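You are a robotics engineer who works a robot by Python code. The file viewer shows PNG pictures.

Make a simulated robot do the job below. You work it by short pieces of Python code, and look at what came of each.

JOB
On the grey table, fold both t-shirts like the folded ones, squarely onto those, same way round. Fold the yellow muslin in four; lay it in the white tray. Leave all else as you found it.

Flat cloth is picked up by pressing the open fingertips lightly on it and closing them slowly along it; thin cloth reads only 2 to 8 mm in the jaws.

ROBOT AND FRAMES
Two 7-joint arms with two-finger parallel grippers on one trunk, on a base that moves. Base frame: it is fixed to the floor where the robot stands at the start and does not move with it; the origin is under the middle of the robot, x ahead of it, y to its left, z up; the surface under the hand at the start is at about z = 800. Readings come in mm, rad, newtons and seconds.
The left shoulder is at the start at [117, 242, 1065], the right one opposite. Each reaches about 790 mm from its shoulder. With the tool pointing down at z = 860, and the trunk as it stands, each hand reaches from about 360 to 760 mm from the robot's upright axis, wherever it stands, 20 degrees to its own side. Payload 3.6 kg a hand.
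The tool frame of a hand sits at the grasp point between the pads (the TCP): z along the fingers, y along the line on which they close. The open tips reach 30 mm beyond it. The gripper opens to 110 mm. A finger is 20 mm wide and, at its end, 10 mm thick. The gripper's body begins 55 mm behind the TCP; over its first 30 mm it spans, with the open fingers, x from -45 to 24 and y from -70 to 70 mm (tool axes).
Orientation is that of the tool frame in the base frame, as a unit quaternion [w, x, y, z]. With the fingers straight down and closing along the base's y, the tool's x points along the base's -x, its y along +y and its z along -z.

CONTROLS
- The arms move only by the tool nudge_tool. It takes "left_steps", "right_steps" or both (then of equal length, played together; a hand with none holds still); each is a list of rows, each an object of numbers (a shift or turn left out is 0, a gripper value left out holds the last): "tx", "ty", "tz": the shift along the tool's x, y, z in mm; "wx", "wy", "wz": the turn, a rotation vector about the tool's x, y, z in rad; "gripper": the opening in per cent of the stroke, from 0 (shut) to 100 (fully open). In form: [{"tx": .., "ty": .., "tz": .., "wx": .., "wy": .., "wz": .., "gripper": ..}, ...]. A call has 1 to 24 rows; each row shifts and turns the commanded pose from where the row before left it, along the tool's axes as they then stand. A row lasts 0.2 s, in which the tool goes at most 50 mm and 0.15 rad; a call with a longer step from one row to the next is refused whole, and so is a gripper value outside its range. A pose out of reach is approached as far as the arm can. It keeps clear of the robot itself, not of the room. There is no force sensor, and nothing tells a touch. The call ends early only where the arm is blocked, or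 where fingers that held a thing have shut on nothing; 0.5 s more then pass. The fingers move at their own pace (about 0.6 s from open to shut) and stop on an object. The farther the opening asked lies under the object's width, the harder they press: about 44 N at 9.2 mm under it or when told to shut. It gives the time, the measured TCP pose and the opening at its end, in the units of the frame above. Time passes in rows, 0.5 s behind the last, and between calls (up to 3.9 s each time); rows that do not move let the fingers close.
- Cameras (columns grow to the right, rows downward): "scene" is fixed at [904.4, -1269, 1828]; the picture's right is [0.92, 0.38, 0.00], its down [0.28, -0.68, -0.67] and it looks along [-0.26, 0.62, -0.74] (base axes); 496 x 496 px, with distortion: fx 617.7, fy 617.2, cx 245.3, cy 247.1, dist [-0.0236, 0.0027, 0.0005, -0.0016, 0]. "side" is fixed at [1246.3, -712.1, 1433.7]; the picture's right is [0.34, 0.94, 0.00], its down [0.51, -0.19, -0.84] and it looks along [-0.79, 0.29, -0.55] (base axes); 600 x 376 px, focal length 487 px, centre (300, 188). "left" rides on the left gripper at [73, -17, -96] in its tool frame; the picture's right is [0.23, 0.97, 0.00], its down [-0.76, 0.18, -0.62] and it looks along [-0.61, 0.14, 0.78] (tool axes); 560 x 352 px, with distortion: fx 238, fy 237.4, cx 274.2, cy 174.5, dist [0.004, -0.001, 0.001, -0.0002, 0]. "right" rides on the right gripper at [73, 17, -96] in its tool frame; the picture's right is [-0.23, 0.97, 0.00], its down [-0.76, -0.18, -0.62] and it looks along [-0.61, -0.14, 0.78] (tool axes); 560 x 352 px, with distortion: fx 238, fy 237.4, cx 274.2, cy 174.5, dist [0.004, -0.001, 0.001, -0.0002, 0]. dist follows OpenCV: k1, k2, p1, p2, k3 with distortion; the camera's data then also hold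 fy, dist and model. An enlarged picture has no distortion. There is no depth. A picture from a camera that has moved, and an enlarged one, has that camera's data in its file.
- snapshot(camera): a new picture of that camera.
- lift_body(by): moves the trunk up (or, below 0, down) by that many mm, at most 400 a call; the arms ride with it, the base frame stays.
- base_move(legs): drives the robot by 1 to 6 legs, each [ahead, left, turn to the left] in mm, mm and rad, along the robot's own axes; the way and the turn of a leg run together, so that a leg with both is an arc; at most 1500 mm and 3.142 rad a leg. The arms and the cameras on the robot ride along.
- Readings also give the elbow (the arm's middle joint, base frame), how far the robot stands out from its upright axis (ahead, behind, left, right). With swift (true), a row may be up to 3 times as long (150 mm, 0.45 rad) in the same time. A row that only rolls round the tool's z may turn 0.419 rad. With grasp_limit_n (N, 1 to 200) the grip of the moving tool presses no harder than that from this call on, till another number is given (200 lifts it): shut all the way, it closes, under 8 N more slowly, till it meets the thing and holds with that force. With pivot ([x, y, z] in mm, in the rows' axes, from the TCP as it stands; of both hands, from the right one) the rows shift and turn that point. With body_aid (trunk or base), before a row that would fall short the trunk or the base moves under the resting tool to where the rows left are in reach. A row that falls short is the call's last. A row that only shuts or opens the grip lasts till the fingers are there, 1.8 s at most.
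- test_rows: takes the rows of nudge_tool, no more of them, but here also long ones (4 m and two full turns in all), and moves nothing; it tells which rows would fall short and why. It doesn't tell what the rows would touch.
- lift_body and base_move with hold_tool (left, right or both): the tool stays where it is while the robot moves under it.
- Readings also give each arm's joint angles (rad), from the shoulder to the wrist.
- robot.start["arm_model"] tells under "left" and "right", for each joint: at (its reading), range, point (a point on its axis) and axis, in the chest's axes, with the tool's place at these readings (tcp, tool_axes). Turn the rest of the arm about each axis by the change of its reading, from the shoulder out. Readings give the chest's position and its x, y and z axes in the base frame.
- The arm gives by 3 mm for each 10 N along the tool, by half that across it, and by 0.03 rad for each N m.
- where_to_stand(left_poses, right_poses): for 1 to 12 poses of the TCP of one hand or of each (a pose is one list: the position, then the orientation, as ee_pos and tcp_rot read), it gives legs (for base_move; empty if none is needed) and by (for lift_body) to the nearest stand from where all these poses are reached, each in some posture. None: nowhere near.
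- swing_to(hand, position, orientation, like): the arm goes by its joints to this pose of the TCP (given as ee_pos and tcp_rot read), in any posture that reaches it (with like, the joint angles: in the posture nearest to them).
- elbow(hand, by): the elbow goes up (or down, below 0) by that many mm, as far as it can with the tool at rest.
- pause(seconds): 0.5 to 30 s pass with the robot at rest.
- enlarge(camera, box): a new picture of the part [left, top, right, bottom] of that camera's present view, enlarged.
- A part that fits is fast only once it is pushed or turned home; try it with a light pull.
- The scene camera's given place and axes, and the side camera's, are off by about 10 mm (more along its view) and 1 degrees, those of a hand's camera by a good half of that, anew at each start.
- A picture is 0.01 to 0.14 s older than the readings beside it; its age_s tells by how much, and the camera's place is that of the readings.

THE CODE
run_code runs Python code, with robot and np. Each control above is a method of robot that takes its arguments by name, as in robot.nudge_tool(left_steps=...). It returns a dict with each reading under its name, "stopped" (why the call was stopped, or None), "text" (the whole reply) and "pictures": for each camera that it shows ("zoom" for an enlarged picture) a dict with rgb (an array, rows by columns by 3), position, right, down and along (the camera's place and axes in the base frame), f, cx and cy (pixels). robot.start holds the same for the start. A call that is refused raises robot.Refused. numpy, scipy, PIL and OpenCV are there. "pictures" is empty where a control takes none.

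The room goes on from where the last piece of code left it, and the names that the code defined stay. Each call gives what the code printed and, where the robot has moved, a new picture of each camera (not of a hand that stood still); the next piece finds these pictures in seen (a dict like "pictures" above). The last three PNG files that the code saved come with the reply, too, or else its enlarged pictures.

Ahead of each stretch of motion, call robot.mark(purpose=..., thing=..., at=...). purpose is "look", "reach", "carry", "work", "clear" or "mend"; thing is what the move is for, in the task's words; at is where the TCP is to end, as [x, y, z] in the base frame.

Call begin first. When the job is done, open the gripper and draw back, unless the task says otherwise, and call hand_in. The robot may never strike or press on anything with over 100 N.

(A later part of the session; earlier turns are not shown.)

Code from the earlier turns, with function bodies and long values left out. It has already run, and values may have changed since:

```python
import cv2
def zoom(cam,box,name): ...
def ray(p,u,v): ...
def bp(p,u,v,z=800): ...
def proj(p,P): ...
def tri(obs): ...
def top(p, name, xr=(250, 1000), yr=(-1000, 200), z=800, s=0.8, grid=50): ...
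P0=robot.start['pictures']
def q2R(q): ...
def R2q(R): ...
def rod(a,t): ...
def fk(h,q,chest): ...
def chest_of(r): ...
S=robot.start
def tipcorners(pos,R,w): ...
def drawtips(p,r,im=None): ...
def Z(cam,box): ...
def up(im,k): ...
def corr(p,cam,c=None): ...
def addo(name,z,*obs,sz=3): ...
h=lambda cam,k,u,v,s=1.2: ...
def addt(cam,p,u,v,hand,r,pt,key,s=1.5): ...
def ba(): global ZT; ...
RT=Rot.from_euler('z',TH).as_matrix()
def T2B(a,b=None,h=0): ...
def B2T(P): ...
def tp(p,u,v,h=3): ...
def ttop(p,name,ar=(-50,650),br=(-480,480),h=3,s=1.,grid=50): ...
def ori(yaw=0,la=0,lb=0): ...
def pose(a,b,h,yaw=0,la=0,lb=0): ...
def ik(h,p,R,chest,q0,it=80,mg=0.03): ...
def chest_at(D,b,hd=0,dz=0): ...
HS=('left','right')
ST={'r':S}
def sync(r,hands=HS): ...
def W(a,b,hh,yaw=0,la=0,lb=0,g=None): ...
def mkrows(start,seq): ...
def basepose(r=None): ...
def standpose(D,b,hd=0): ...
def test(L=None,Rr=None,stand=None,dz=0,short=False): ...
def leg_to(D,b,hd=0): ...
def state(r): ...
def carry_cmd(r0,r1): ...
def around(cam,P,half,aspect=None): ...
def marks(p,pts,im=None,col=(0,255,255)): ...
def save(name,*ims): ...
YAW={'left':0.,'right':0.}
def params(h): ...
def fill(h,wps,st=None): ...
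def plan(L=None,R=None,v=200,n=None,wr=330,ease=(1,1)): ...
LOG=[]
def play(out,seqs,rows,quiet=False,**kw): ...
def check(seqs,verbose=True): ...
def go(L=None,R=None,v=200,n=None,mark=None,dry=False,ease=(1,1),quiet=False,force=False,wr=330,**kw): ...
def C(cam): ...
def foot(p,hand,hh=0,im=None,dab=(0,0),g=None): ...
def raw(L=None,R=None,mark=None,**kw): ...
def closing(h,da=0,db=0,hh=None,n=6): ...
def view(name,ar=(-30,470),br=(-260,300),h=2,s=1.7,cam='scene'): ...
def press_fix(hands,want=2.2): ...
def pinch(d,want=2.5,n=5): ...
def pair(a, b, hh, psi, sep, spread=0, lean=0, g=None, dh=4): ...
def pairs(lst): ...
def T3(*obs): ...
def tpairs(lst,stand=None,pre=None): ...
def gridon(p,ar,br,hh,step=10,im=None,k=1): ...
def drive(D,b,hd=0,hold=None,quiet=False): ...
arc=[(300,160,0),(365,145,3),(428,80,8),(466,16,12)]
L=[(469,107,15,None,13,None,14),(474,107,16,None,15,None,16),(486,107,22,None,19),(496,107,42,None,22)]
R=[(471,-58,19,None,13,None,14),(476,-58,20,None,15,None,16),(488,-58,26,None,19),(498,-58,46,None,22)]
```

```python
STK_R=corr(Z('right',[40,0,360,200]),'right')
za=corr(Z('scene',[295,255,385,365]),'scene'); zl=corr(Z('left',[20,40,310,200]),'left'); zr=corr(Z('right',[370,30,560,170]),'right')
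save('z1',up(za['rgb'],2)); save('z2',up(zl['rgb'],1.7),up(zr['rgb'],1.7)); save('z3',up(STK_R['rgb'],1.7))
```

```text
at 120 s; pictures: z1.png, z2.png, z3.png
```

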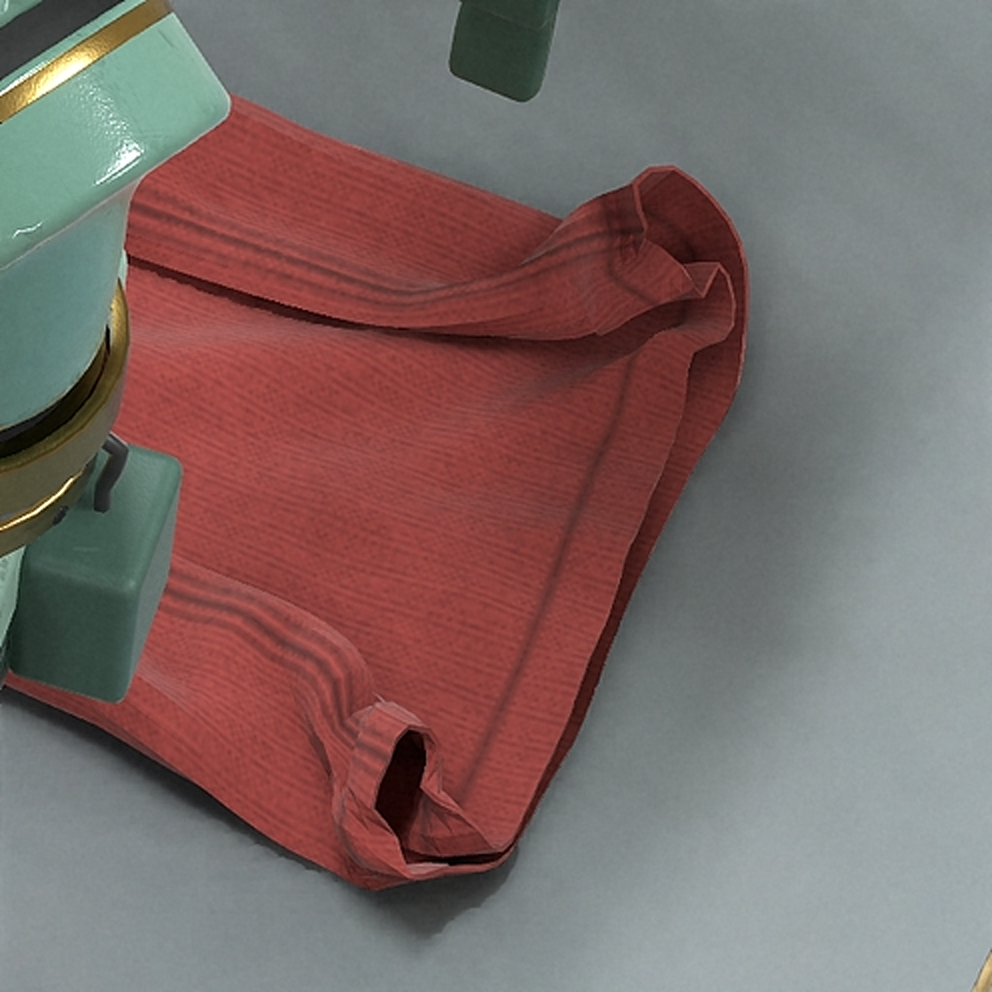

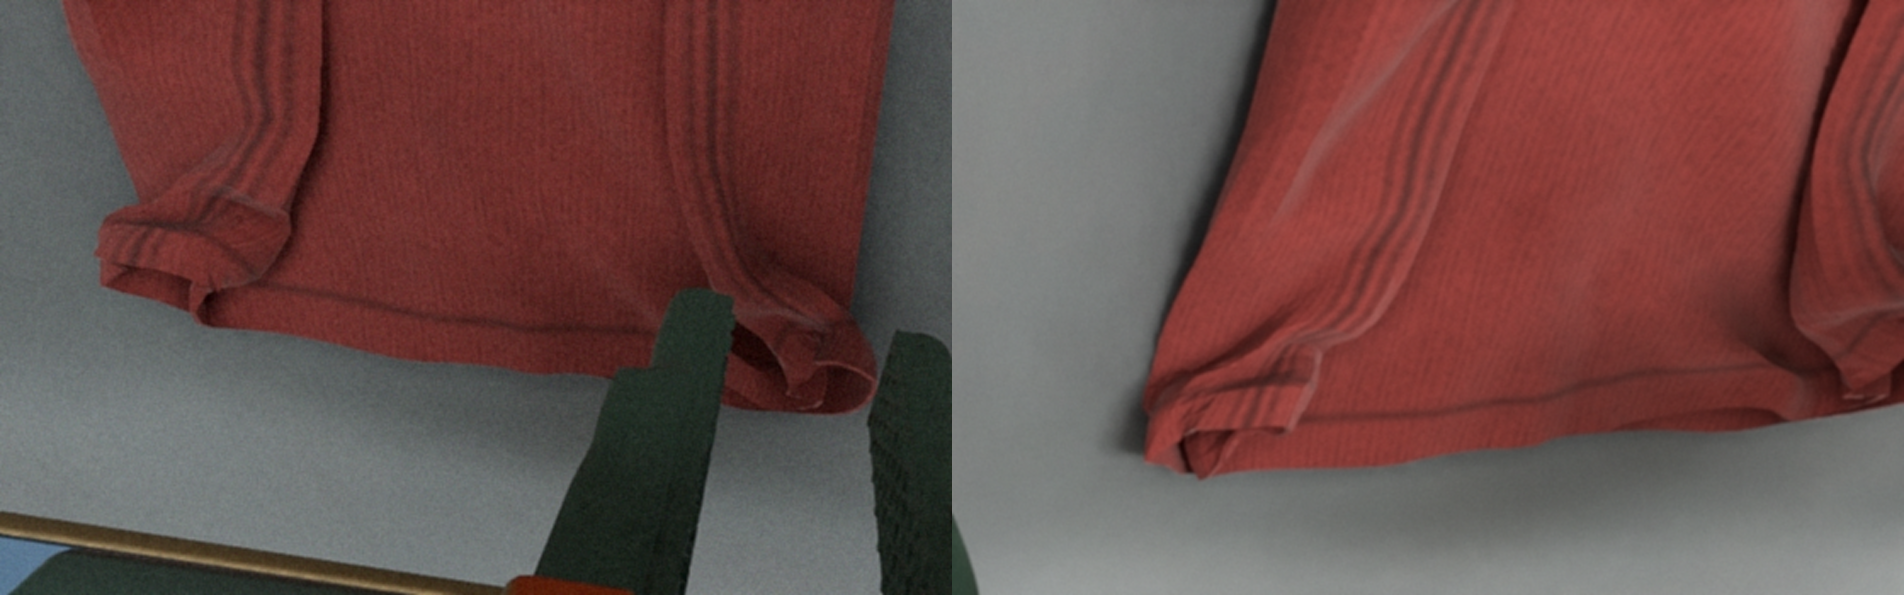

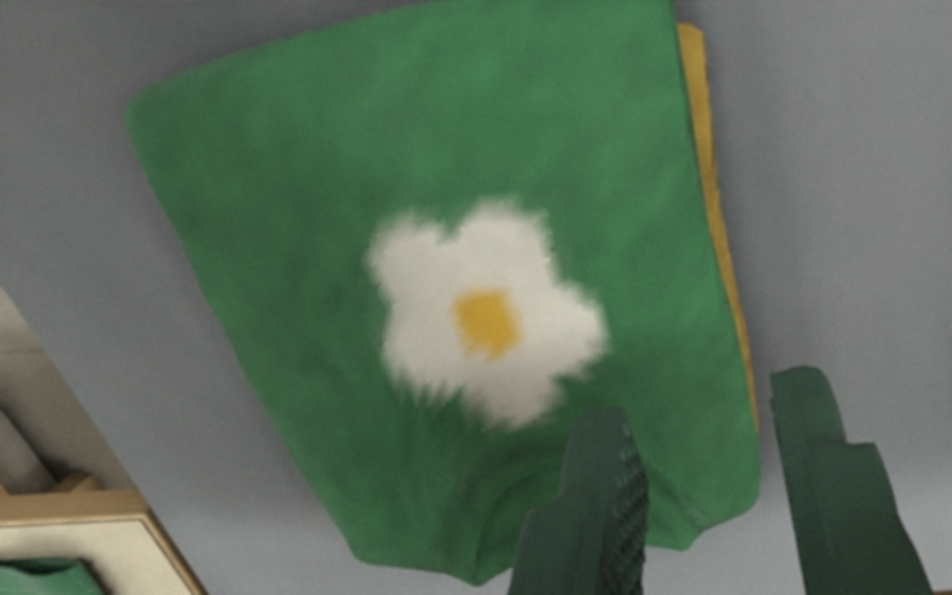

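```python
print('R seam end',T3((za,385/2,735/2),(zl,128/1.7,262/1.7),(zr,(1268-952)/1.7,428/1.7)))
print('inner edges',tp(zl,325/1.7,60/1.7,6),tp(zl,318/1.7,150/1.7,6),tp(zl,668/1.7,100/1.7,6),tp(zl,690/1.7,230/1.7,6),'outer',tp(zl,135/1.7,190/1.7,5),tp(zl,853/1.7,290/1.7,5),tp(zl,885/1.7,50/1.7,5),tp(zl,75/1.7,30/1.7,5))
L=[(440,45,55,0,0,0,90),(445,24,28,0,0,0,110),(445,24,0.5)]
go(L=L,v=110,dry=True)
```

```text
R seam end (array([473., -53.,  33.]), [[1.2, -5.4], [1.1, 4.4], [-6.8, -4.3]])
inner edges [424.7 -15.8   6. ] [446.2 -20.7   6. ] [415.3  61.6   6. ] [445.5  70.5   6. ] outer [467.5 -67.8   5. ] [452.7 116.4   5. ] [393.4 109.    5. ] [431.4 -70.    5. ]
test: 8 rows; left hand would fall short: row 5, 6 (row 5: the arm is stretched; short by 14.0 mm and 0.0 rad; the last pose is in reach with the trunk moved by -150.0 mm; with body_aid the robot looks for a place from which the rows are in reach)
at 120 s; pictures: scene, side
```

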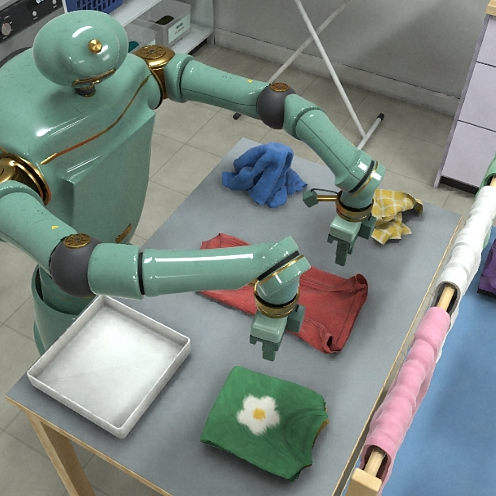

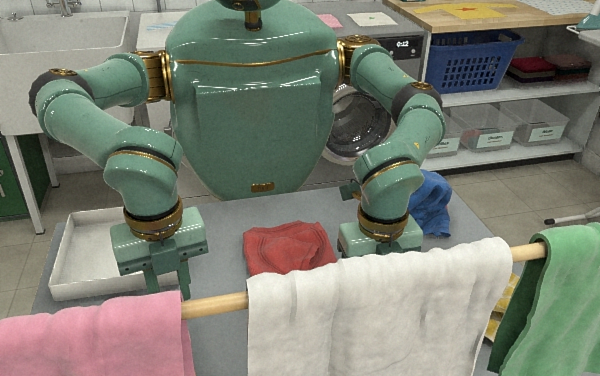

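```python
print([(round(r['clock'],1),list(r['pictures'])) for r in LOG][-9:])
rr=[r for r in LOG if abs(r['clock']-104.1)<.5][0]
if 'left' in rr['pictures']:
    p=corr(rr['pictures']['left'],'left'); im=up(p['rgb'],2)
    for d in (160,180,200,220):
        pts=T2B(np.array([[-310+d,15,hh] for hh in range(-80,101,20)])); uv=proj(p,pts)*2
        cv2.polylines(im,[np.int32(uv)],False,(255,255,0),1); u,v=uv[4]; cv2.circle(im,(int(u),int(v)),3,(255,0,0),-1); cv2.putText(im,str(d),(int(u),int(v)-8),0,.4,(255,0,0),1)
    save('z1',im[:450,:560])
```

```text
[(101.1, []), (102.7, []), (104.1, []), (105.7, []), (108.0, []), (110.0, []), (114.7, []), (116.9, []), (120.1, [])]
at 120 s; pictures: none, as the robot has not moved
```

```python
def cam_at(hand,pos,R):
    p0=P0[hand]; pos0=np.array(S[hand+'_ee_pos']); Rs=q2R(S[hand+'_tcp_rot']); M=R@Rs.T
    o=dict(p0); o['position']=pos+M@(p0['position']-pos0)
    for k in ('right','down','along'): o[k]=M@p0[k]
    return corr(o,hand)
def hitb(p,u,v,b):
    d=ray(p,u,v)@RT; o=B2T(p['position']); return (o+d*(b-o[1])/d[1]).round(0)
p=cam_at('left',np.array(rr['left_ee_pos']),q2R(rr['left_tcp_rot']))
print([hitb(p,u,v,15).tolist() for u,v in [(40,90),(47,130),(42,170),(33,200),(8,110)]])
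p=cam_at('right',np.array(rr['right_ee_pos']),q2R(rr['right_tcp_rot']))
print([hitb(p,u,v,15).tolist() for u,v in [(497,100),(498,130),(510,170),(530,205),(540,100)]])
r96=[r for r in LOG if abs(r['clock']-96.4)<.5][0]
p=cam_at('left',np.array(r96['left_ee_pos']),q2R(r96['left_tcp_rot']))
print([hitb(p,u,v,15).tolist() for u,v in [(143,30),(152,80),(140,130),(120,170),(100,205),(146,60)]])
```

```text
[[-137.0, 15.0, -54.0], [-89.0, 15.0, 10.0], [-61.0, 15.0, 57.0], [-48.0, 15.0, 84.0], [-131.0, 15.0, -8.0]]
[[-128.0, 15.0, -44.0], [-95.0, 15.0, 6.0], [-69.0, 15.0, 56.0], [-57.0, 15.0, 88.0], [-154.0, 15.0, -28.0]]
[[-219.0, 15.0, -197.0], [-117.0, 15.0, 33.0], [-84.0, 15.0, 150.0], [-74.0, 15.0, 205.0], [-70.0, 15.0, 239.0], [-150.0, 15.0, -33.0]]
at 120 s; pictures: none, as the robot has not moved
```

```python
robot.mark(purpose='mend',thing='red t-shirt',at=[float(x) for x in W(447,24,0)[0]])
r=drive(215,18)
r=go(L=[(452,50,58,0,1,0,90),(449,24,28,0,2,0,110),(449,24,0,0,2,0)],v=120)
save('z1',up(Z('scene',[260,235,385,365])['rgb'],1.5))
```

```text
t=121.6 base D=214 b=20 hd=-0.0 chest z=1069
 left tip [457.2 111.1  84. ] err [0. 0. 0.] rot 0.000 grip 27.2 elbow [216. 269. 277.] q [ 1.88  0.11 -1.46  0.79  2.21 -2.06  1.38]
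 right tip [ 446.9 -179.   139.9] err [0. 0. 0.] rot 0.000 grip 27.2 elbow [ 190. -316.  345.] q [ 2.14  0.4  -1.83  1.02  2.51 -1.94  1.03]
8 rows
t=123.6 base D=214 b=20 hd=-0.0 chest z=1070
 left tip [448.8  24.    2.6] err [-0.2 -0.1  2.6] rot 0.004 grip 110.0 elbow [207. 193. 236.] q [ 1.74 -0.13 -1.49  0.6   1.99 -1.83  1.31]
 right tip [ 446.3 -179.2  140.3] err [-0.7 -0.3  0.4] rot 0.000 grip 27.2 elbow [ 190. -316.  345.] q [ 2.14  0.4  -1.83  1.01  2.51 -1.94  1.03]
at 124 s; pictures: scene, right, left, side, z1.png
```

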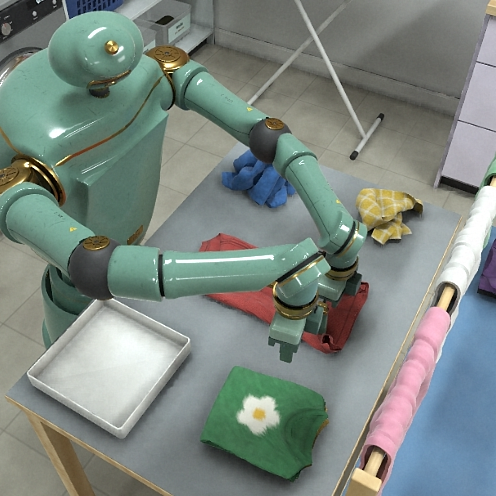

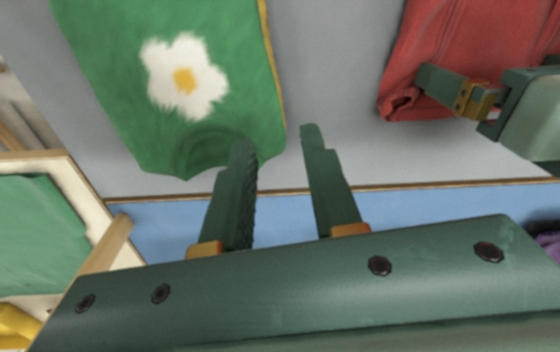

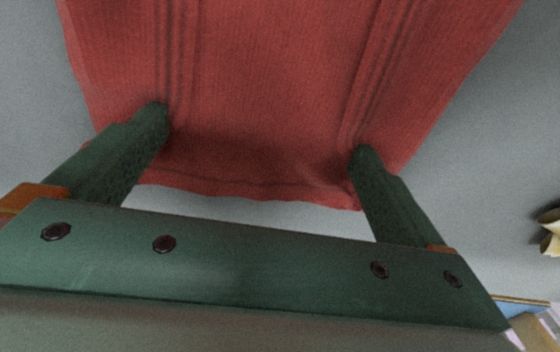

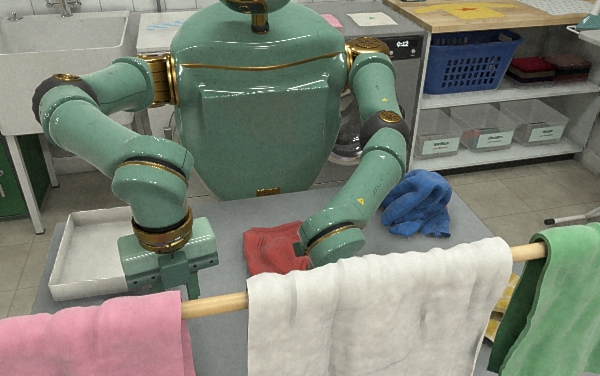

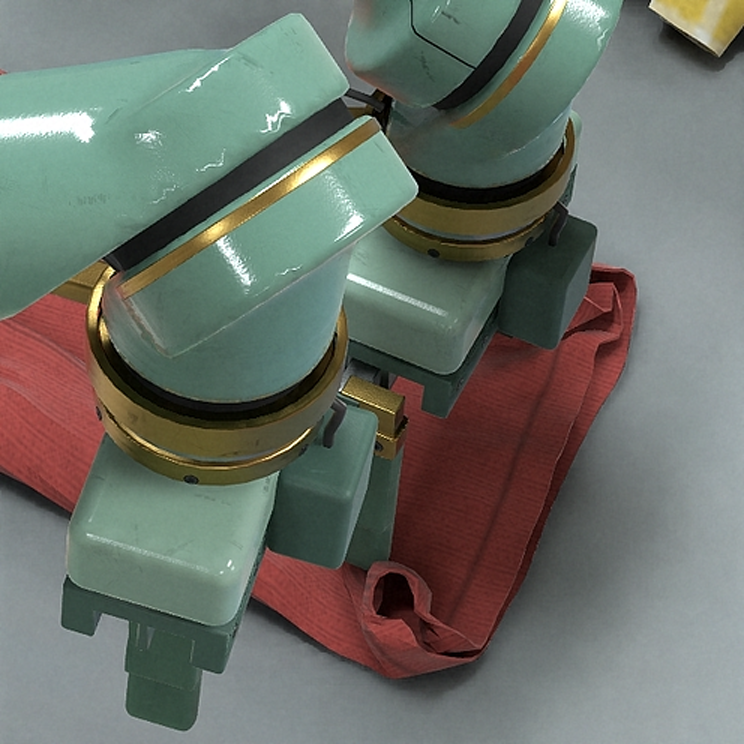

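```python
r=raw(L=[(449,24,1,None,None,None,g) for g in (104,96,88,80,73,66,62)],mark=('mend','red t-shirt'))
save('z1',up(Z('scene',[260,235,385,365])['rgb'],1.3),up(Z('right',[370,10,560,150])['rgb'],1.5))
pl=C('left')
```

```text
7 rows
t=126.2 base D=214 b=20 hd=-0.0 chest z=1070
 left tip [448.5  24.2   2.7] err [-0.5  0.1  1.7] rot 0.004 grip 62.4 elbow [208. 196. 235.] q [ 1.74 -0.12 -1.49  0.61  1.99 -1.83  1.32]
 right tip [ 446.5 -179.1  140.2] err [-0.5 -0.2  0.3] rot 0.000 grip 27.2 elbow [ 190. -316.  345.] q [ 2.14  0.4  -1.83  1.02  2.51 -1.94  1.03]
at 126 s; pictures: scene, left, side, z1.png
```

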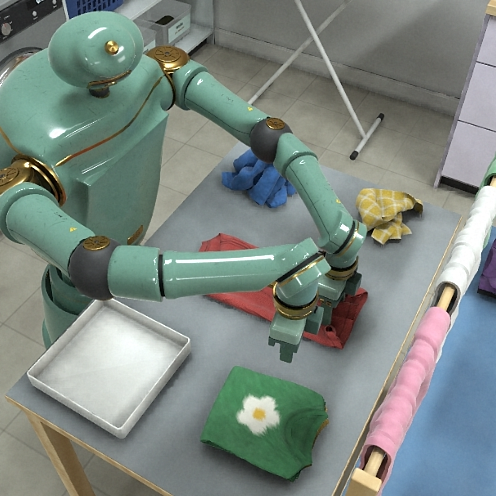

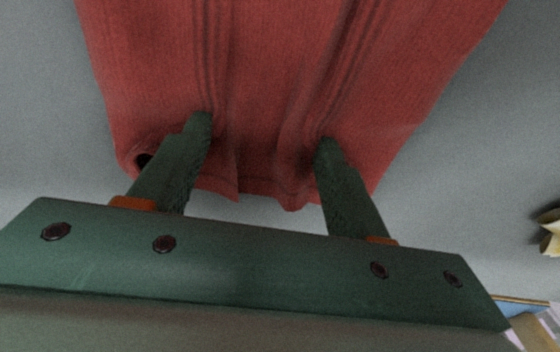

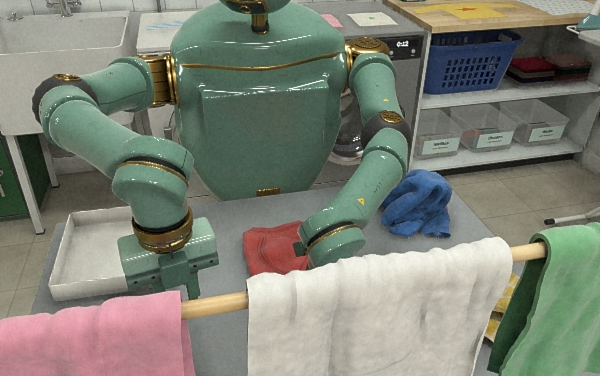

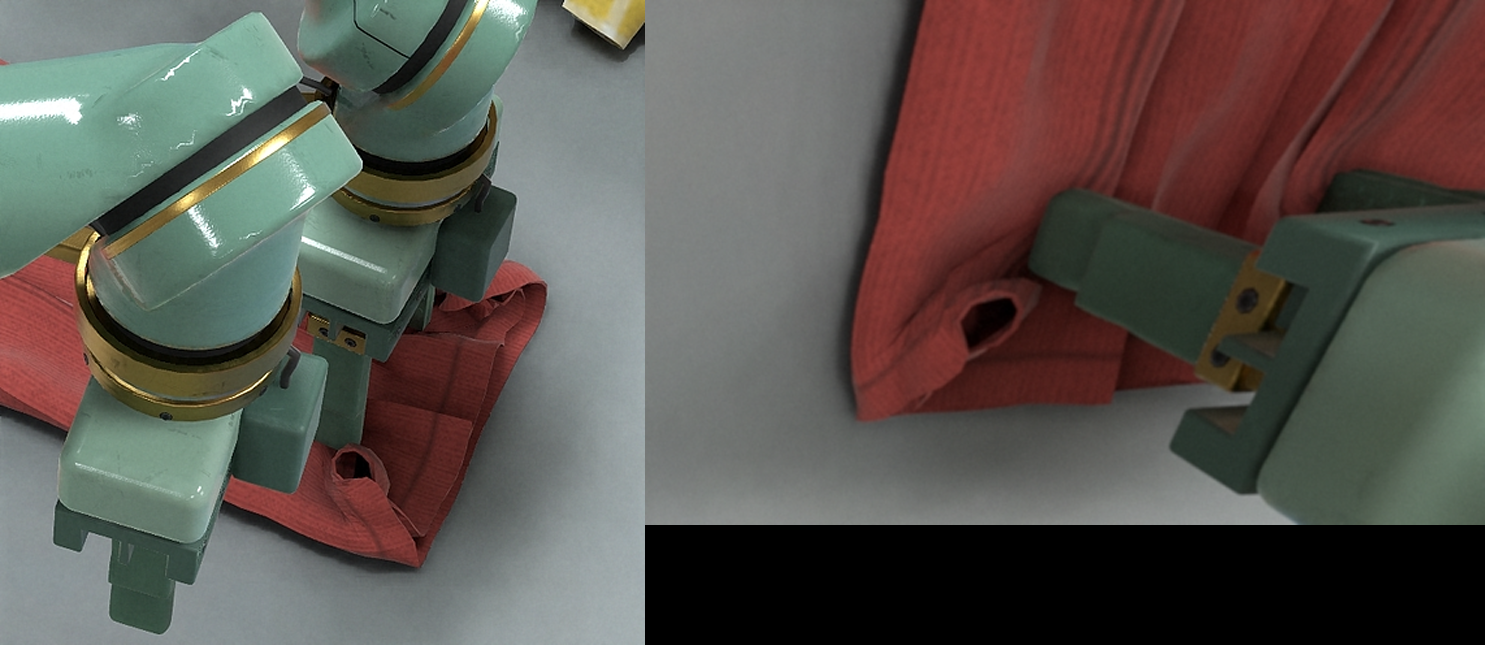

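```python
L=[(449,23,9,0,2,0,64),(453,22,10,0,4,0,84),(480,22,8,0,10),(512,22,8,0,18),(520,24,35,0,20)]
if go(L=L,v=90,dry=True):
    r=go(L=L,v=90,mark=('mend','red t-shirt'),quiet=True,ease=(1,0))
    r=go(L=[(505,55,65,-40,14,0,55),(490,80,60,-90,10,0,34)],R=[(470,-110,110,50,8,0,32),(490,-38,64,90,10,0,34)],v=220,ease=(0,1),mark=('reach','red t-shirt'))
    zl=corr(Z('left',[130,55,400,225]),'left'); zr=corr(Z('right',[150,55,420,225]),'right')
    save('z2',gridon(zl,(400,550),(-50,150),4,k=1.6),gridon(zr,(400,550),(-100,100),8,k=1.6))
```

```text
test: 10 rows; every row is in reach
13 rows
t=132.0 base D=214 b=20 hd=-0.0 chest z=1070
 left tip [490.   80.7  60.7] err [-0.   0.8  0.7] rot 0.004 grip 33.2 elbow [216. 249. 256.] q [ 1.8   0.05 -1.4   0.78  1.89 -1.84 -0.27]
 right tip [489.3 -38.1  63.7] err [-0.7 -0.1 -0.3] rot 0.003 grip 33.2 elbow [ 215. -207.  274.] q [ 1.87  0.05 -1.56  0.78  2.   -1.76 -0.3 ]
at 132 s; pictures: scene, right, left, side, z2.png
```

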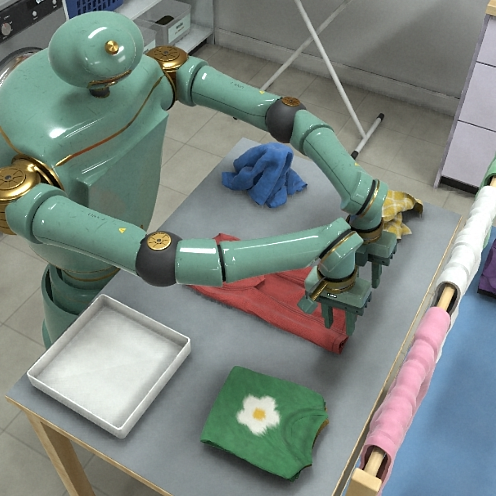

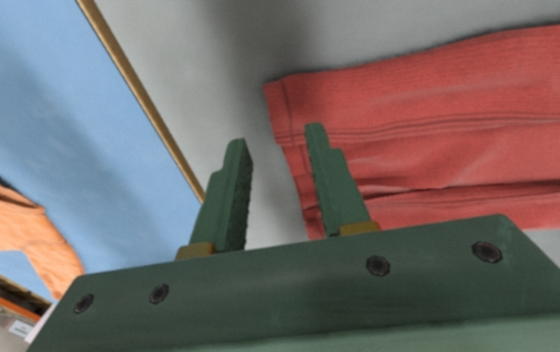

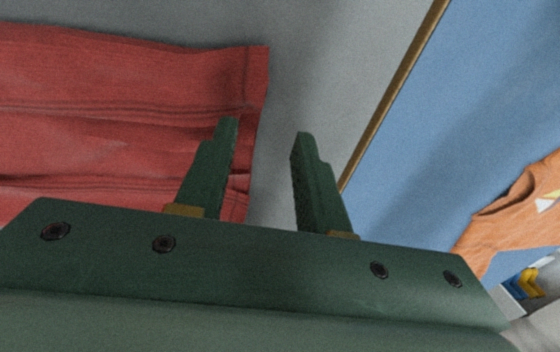

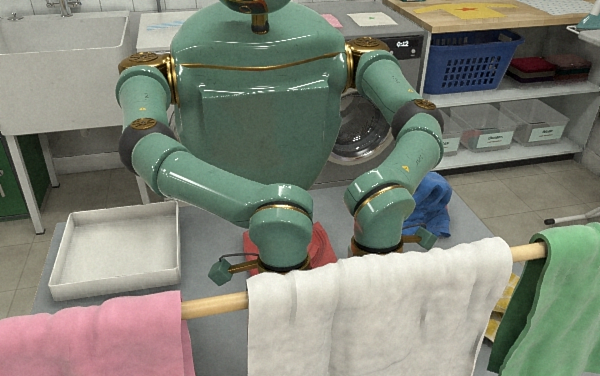

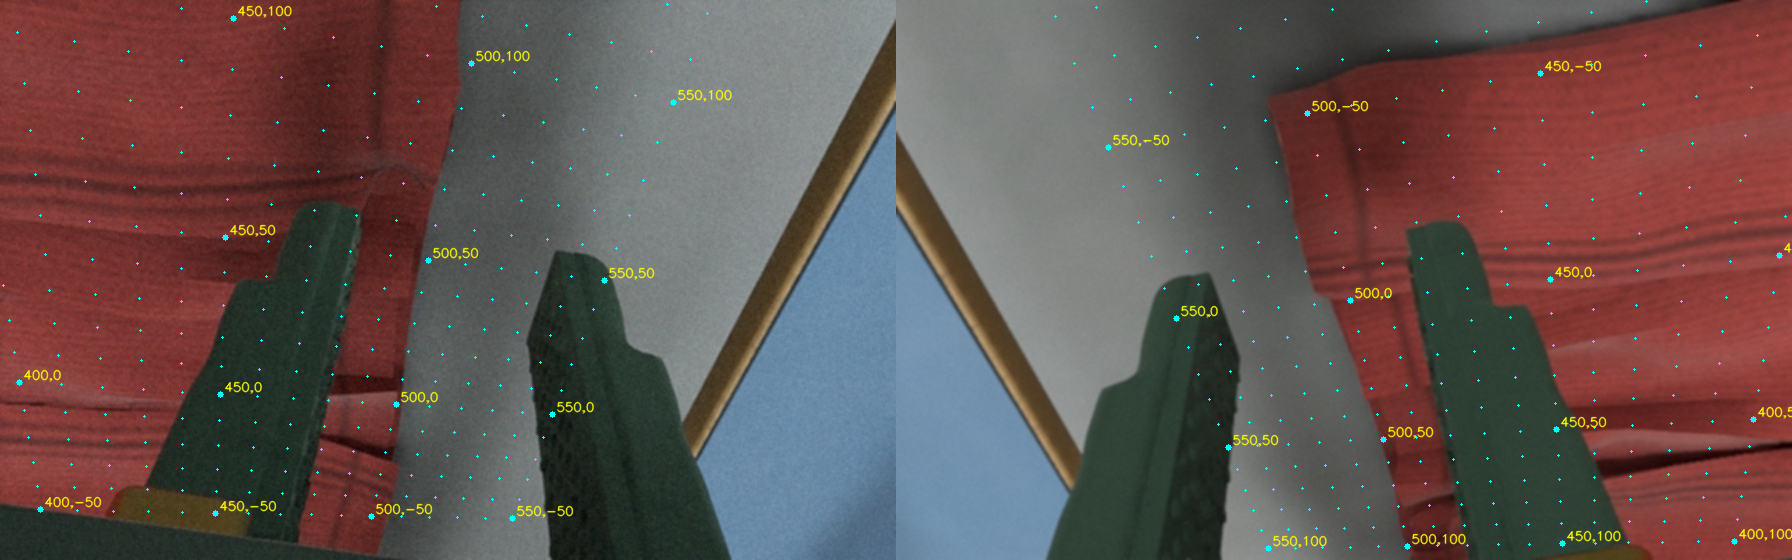

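```python
pl,pr=C('left'),C('right')
print('L',[tp(pl,u,v,4)[:2].tolist() for u,v in [(269,46),(200,48),(100,35),(0,20),(0,110),(100,117),(200,118)]])
print('R',[tp(pr,u,v,8)[:2].tolist() for u,v in [(263,85),(330,68),(450,42),(558,26),(350,138),(450,130),(558,125)]])
z=view('t1',ar=(70,550),br=(-130,170),h=6,s=1.7)
```

```text
L [[493.6, 117.6], [449.8, 107.7], [394.0, 103.8], [347.6, 101.5], [327.2, 46.0], [383.8, 49.1], [451.7, 58.0]]
R [[507.3, -54.5], [459.2, -57.7], [390.7, -59.8], [340.9, -57.6], [448.2, -1.5], [379.2, 0.6], [316.7, 5.2]]
at 132 s; pictures: t1.png
```

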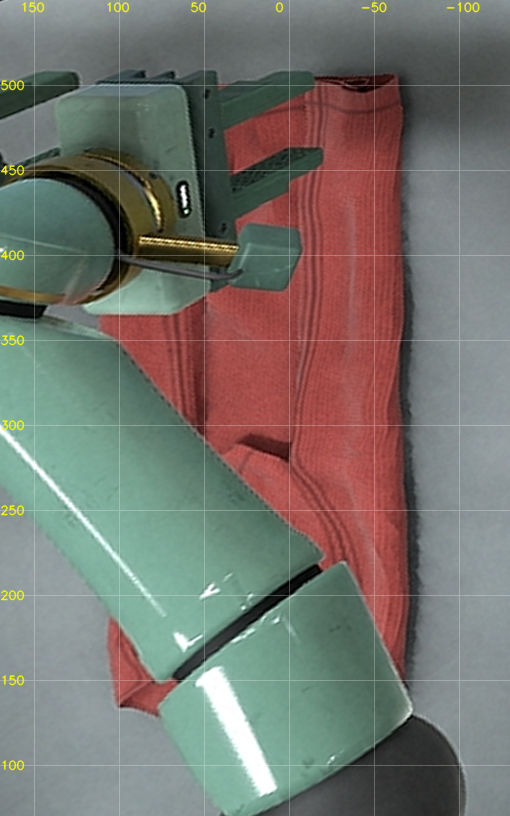

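```python
for ln in (2,4,6,8):
    L=[(484,94,20,-90,ln,0,32),(484,94,0)]; R=[(494,-37,24,90,ln+2,0,32),(494,-37,4)]
    if go(L=L,R=R,v=90,dry=True): break
r=go(L=L,R=R,v=90,mark=('reach','red t-shirt'),quiet=True); print(ln,press_fix(HS))
r=pinch({'left':(-11,0),'right':(-11,0)},2.2,5)
zl=Z('left',[170,55,380,187]); zr=Z('right',[180,55,390,187]); save('z2',zl['rgb'],zr['rgb'])
```

```text
test: 6 rows; every row is in reach
2 {'left': (np.float64(2.7182751894271178), np.float64(0.5182751894271176)), 'right': (np.float64(7.1730784922052635), np.float64(8.973078492205264))}
7 rows
t=135.2 base D=214 b=20 hd=-0.0 chest z=1068
 left tip [472.5  94.6   1.9] err [-0.5  0.6  1.4] rot 0.002 grip 3.2 elbow [214. 238. 229.] q [ 1.71  0.01 -1.38  0.64  1.92 -1.88 -0.35]
 right tip [482.7 -37.1  10.5] err [-0.3 -0.1  1.5] rot 0.003 grip 3.2 elbow [ 212. -174.  244.] q [ 1.78 -0.06 -1.55  0.54  2.02 -1.77 -0.42]
at 135 s; pictures: scene, right, left, side, z2.png
```

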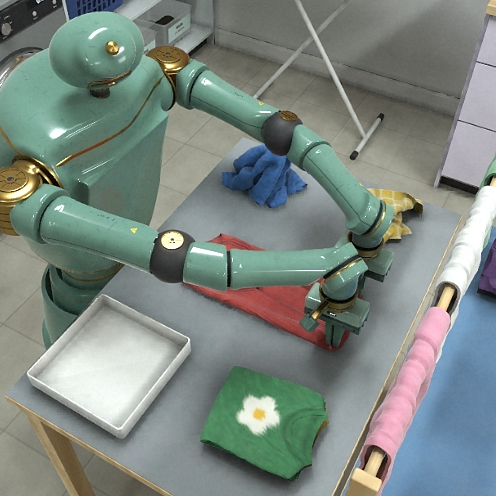

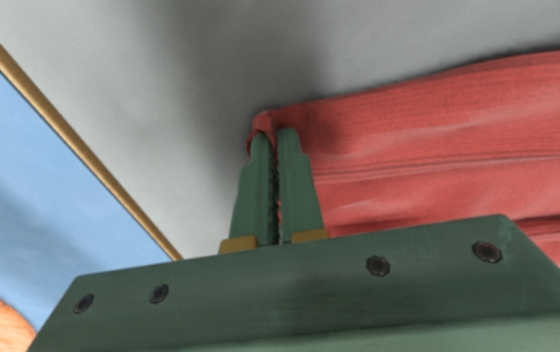

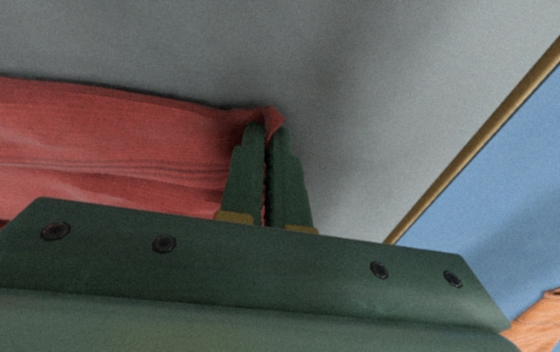

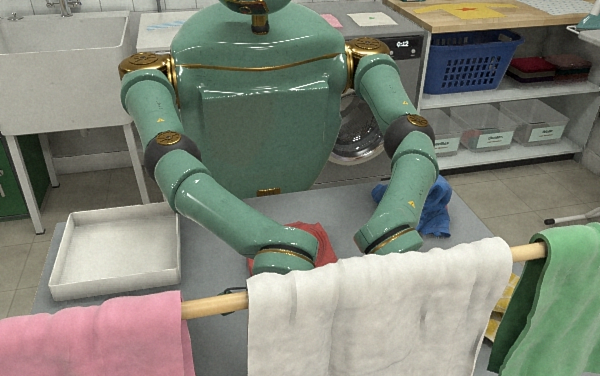

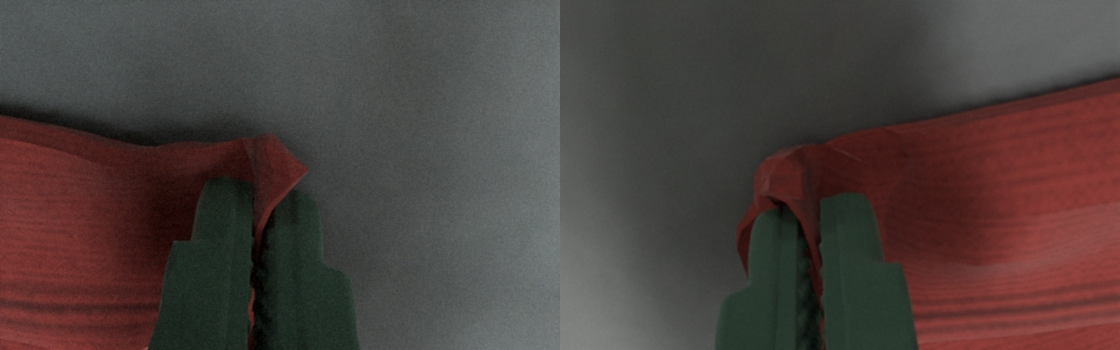

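```python
arc=[(466,26,2),(432,88,2),(375,128,2),(315,140,3),(245,120,5),(185,68,8),(158,24,10)]
L=[(a-4+4*i/6,94-17*(i+1)/7,hh,-90,la,0) for i,(a,hh,la) in enumerate(arc)]; R=[(a+6-6*i/6,-37-11*(i+1)/7,hh+8-4*i/6,90,la,0) for i,(a,hh,la) in enumerate(arc)]
if go(L=L,R=R,v=170,dry=True):
    r=go(L=L,R=R,v=170,mark=('work','red t-shirt'))
    z=view('t1',ar=(70,370),br=(-130,170),h=10,s=2); save('z1',up(Z('scene',[165,205,305,335])['rgb'],1.5),up(Z('side',[215,200,355,290])['rgb'],1.3))
```

```text
test: 15 rows; every row is in reach
15 rows
t=138.8 base D=214 b=20 hd=-0.0 chest z=1069
 left tip [157.4  77.1  24.5] err [-0.5  0.1  0.6] rot 0.004 grip 3.2 elbow [203. 353. 272.] q [ 1.88  0.38 -1.69  2.35  1.95 -1.87  1.01]
 right tip [156.1 -48.8  28.2] err [-1.8 -0.8  0.3] rot 0.004 grip 3.2 elbow [ 197. -323.  292.] q [ 1.96  0.42 -1.74  2.39  1.94 -1.78  0.96]
at 139 s; pictures: scene, right, left, side, t1.png, z1.png
```

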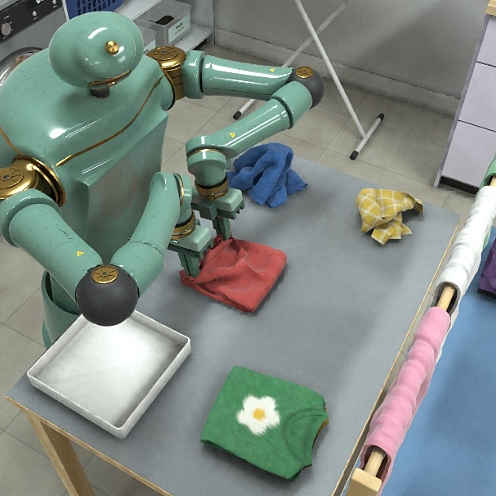

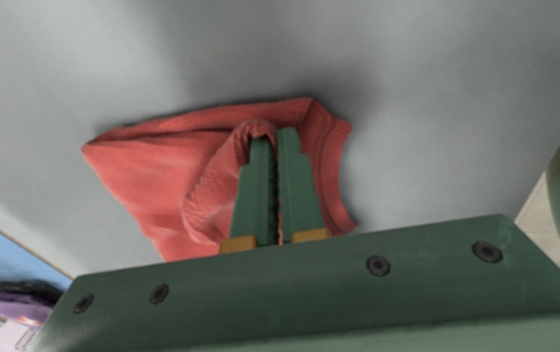

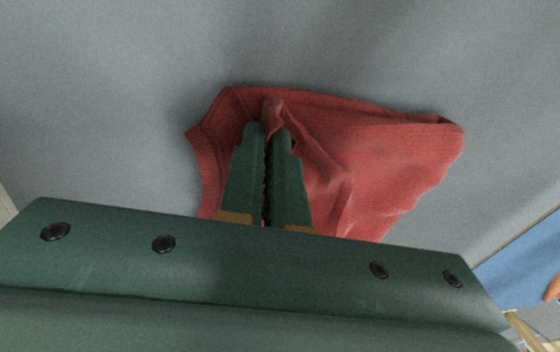

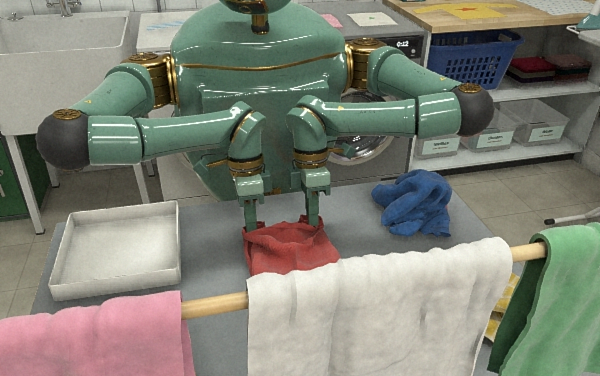

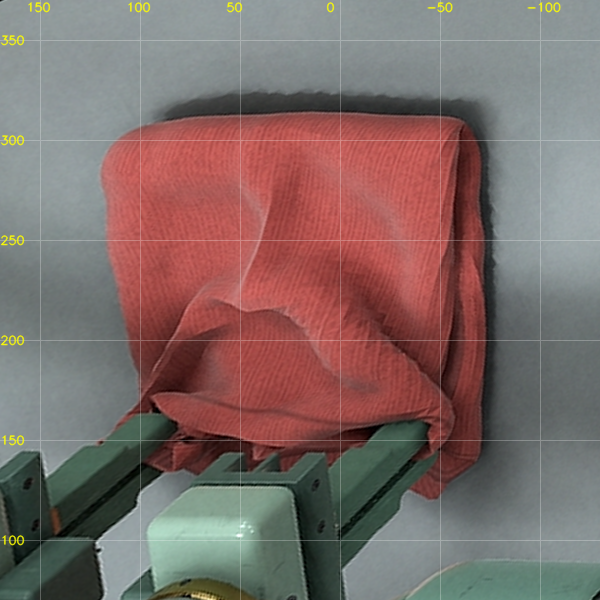

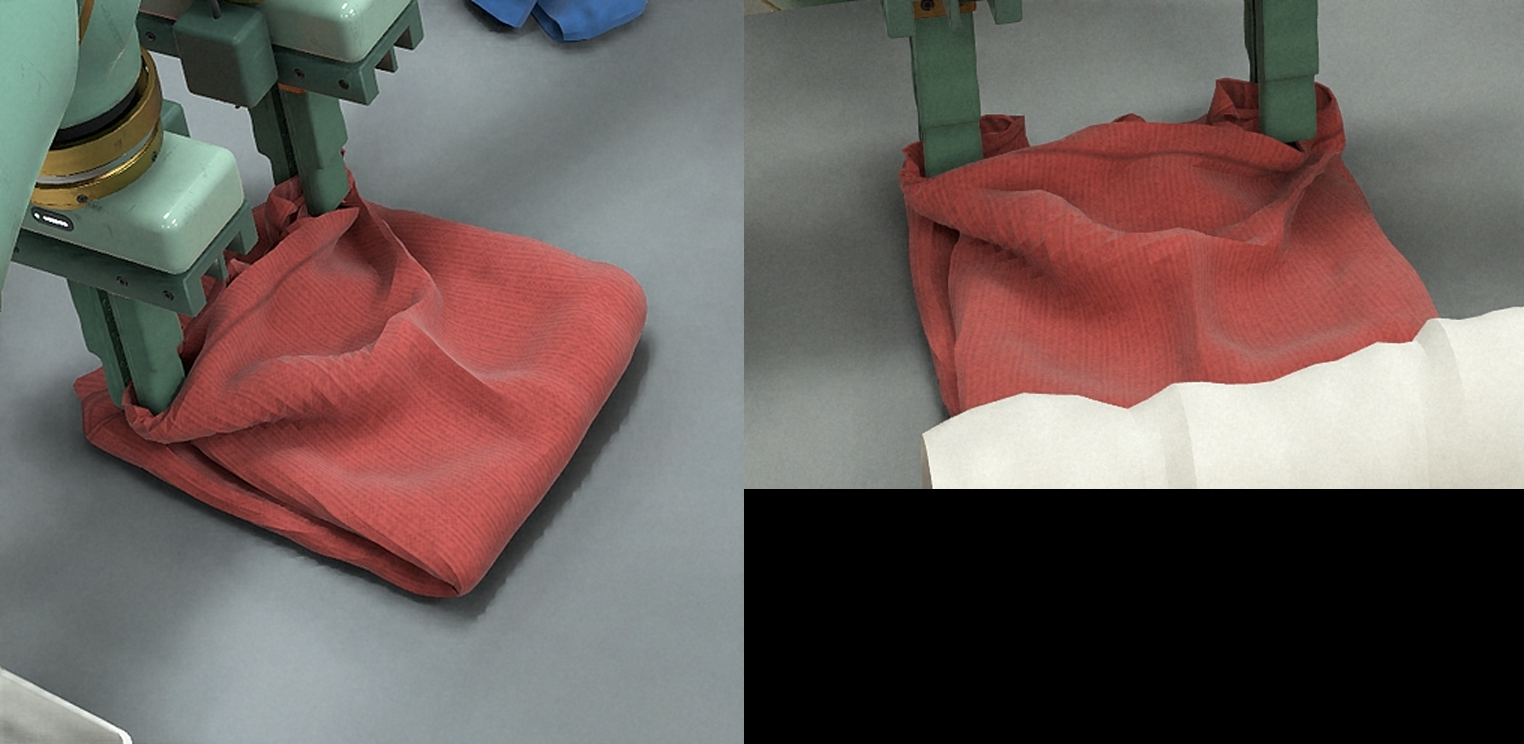

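```python
r=go(L=[(153,85,25,-90,9),(149,89,22,-90,8)],R=[(153,-54,29,90,9),(149,-57,26,90,8)],v=60,mark=('work','red t-shirt'))
z=view('t1',ar=(70,370),br=(-130,170),h=10,s=2); save('z1',up(Z('scene',[165,205,305,335])['rgb'],1.5),up(Z('side',[215,200,355,290])['rgb'],1.3))
```

```text
4 rows
t=140.3 base D=214 b=20 hd=-0.0 chest z=1069
 left tip [149.   89.4  22.1] err [-0.1  0.4  0.1] rot 0.005 grip 3.2 elbow [199. 365. 270.] q [ 1.87  0.43 -1.7   2.38  1.96 -1.86  0.99]
 right tip [147.4 -57.7  26.1] err [-1.5 -0.6  0.1] rot 0.005 grip 3.2 elbow [ 194. -332.  290.] q [ 1.95  0.46 -1.74  2.41  1.96 -1.77  0.94]
at 140 s; pictures: scene, right, left, side, t1.png, z1.png
```

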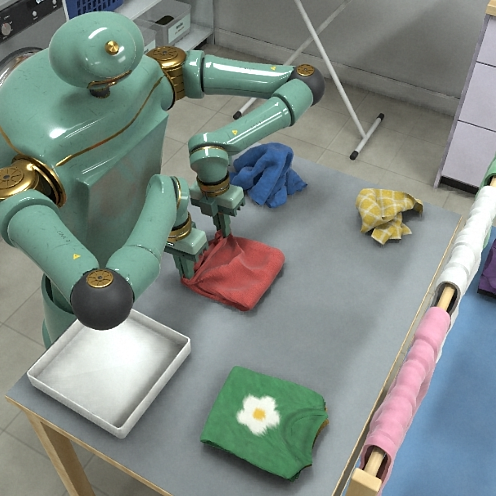

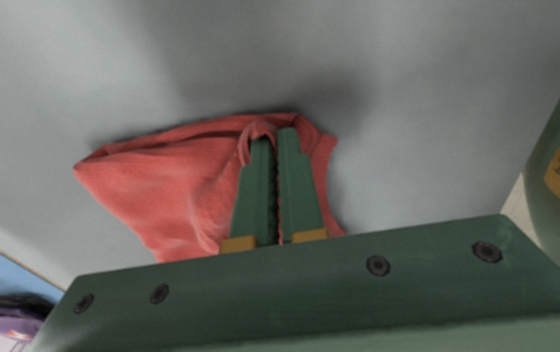

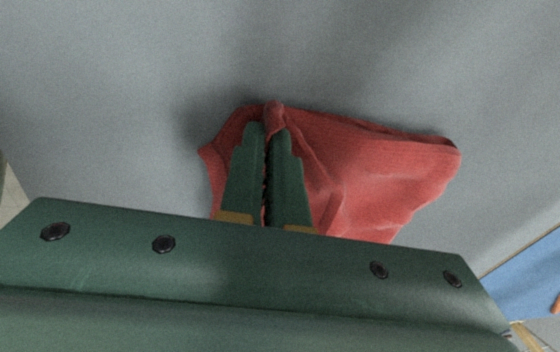

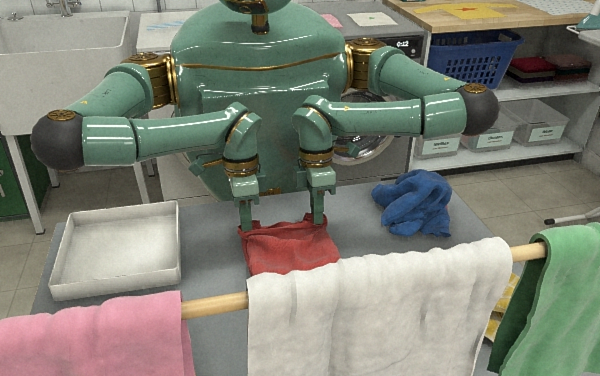

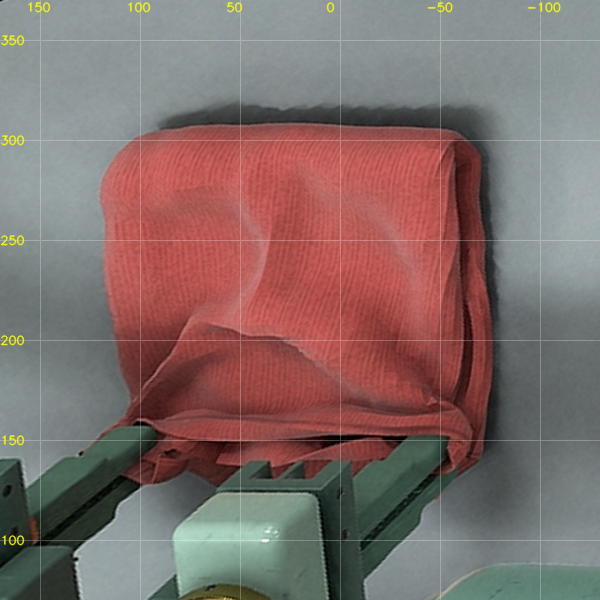

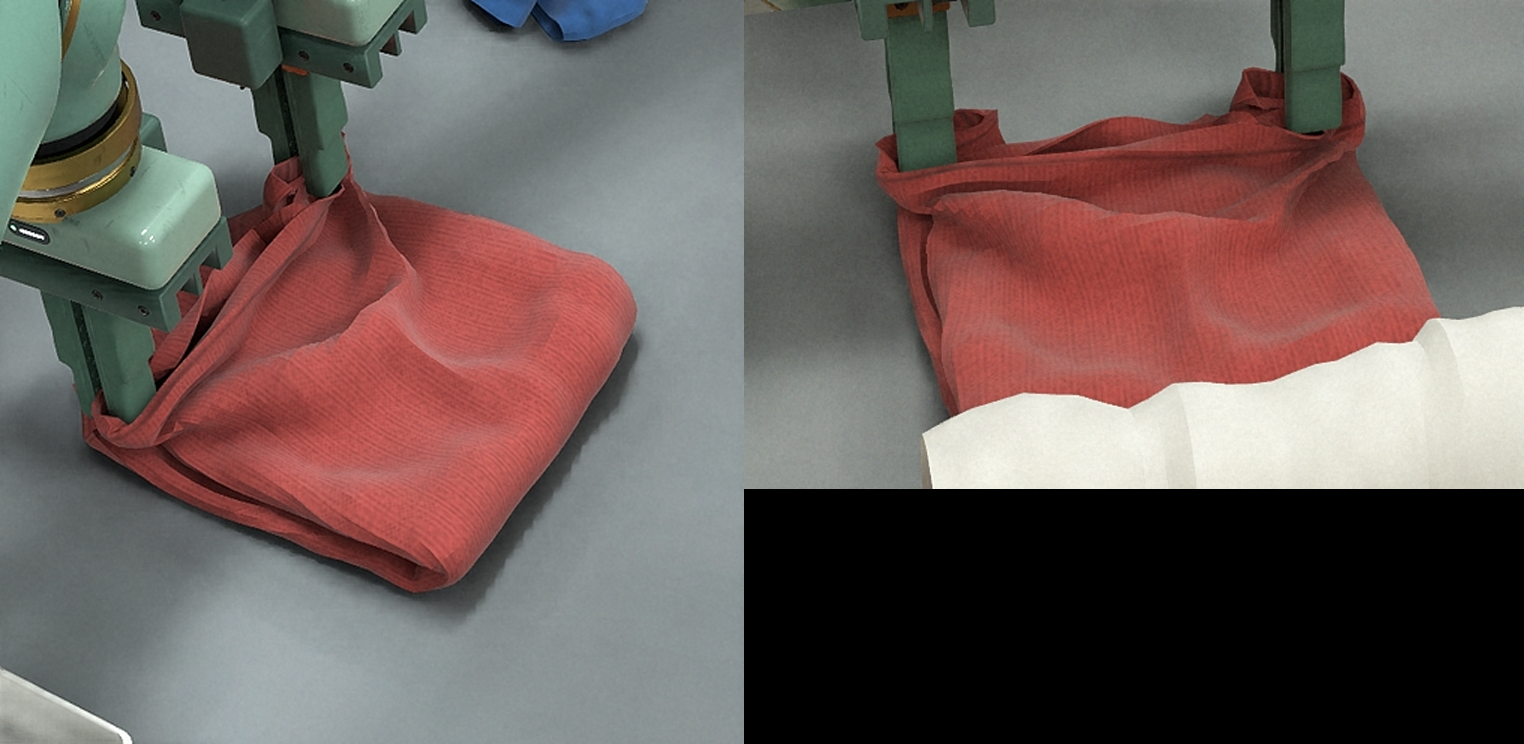

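```python
L=[(146,89,20,None,7,None,13),(140,89,18,None,6,None,15),(128,88,18,None,3),(117,86,24,None,0),(114,82,45,None,0)]
R=[(146,-57,24,None,7,None,13),(140,-57,22,None,6,None,15),(128,-56,22,None,3),(117,-54,28,None,0),(114,-50,49,None,0)]
t=test([W(*x) for x in fill('left',L)[1:]],[W(*x) for x in fill('right',R)[1:]])
if 'fall short' not in t['text']:
    r=raw(L=L,R=R,mark=('clear','red t-shirt'))
    z=view('t1',ar=(70,370),br=(-130,170),h=10,s=2); save('z1',up(Z('scene',[165,205,305,335])['rgb'],1.5),up(Z('side',[215,200,355,290])['rgb'],1.3))
```

```text
every row is in reach
5 rows
t=141.9 base D=214 b=20 hd=-0.0 chest z=1070
 left tip [113.7  82.3  45.1] err [-0.4  0.3  0.1] rot 0.003 grip 15.2 elbow [201. 357. 284.] q [ 1.91  0.4  -1.63  2.38  2.16 -1.82  0.98]
 right tip [113.  -51.1  49.1] err [-1.  -1.1  0.1] rot 0.003 grip 15.2 elbow [ 194. -325.  308.] q [ 2.    0.43 -1.69  2.41  2.15 -1.72  0.92]
at 142 s; pictures: scene, right, left, side, t1.png, z1.png
```

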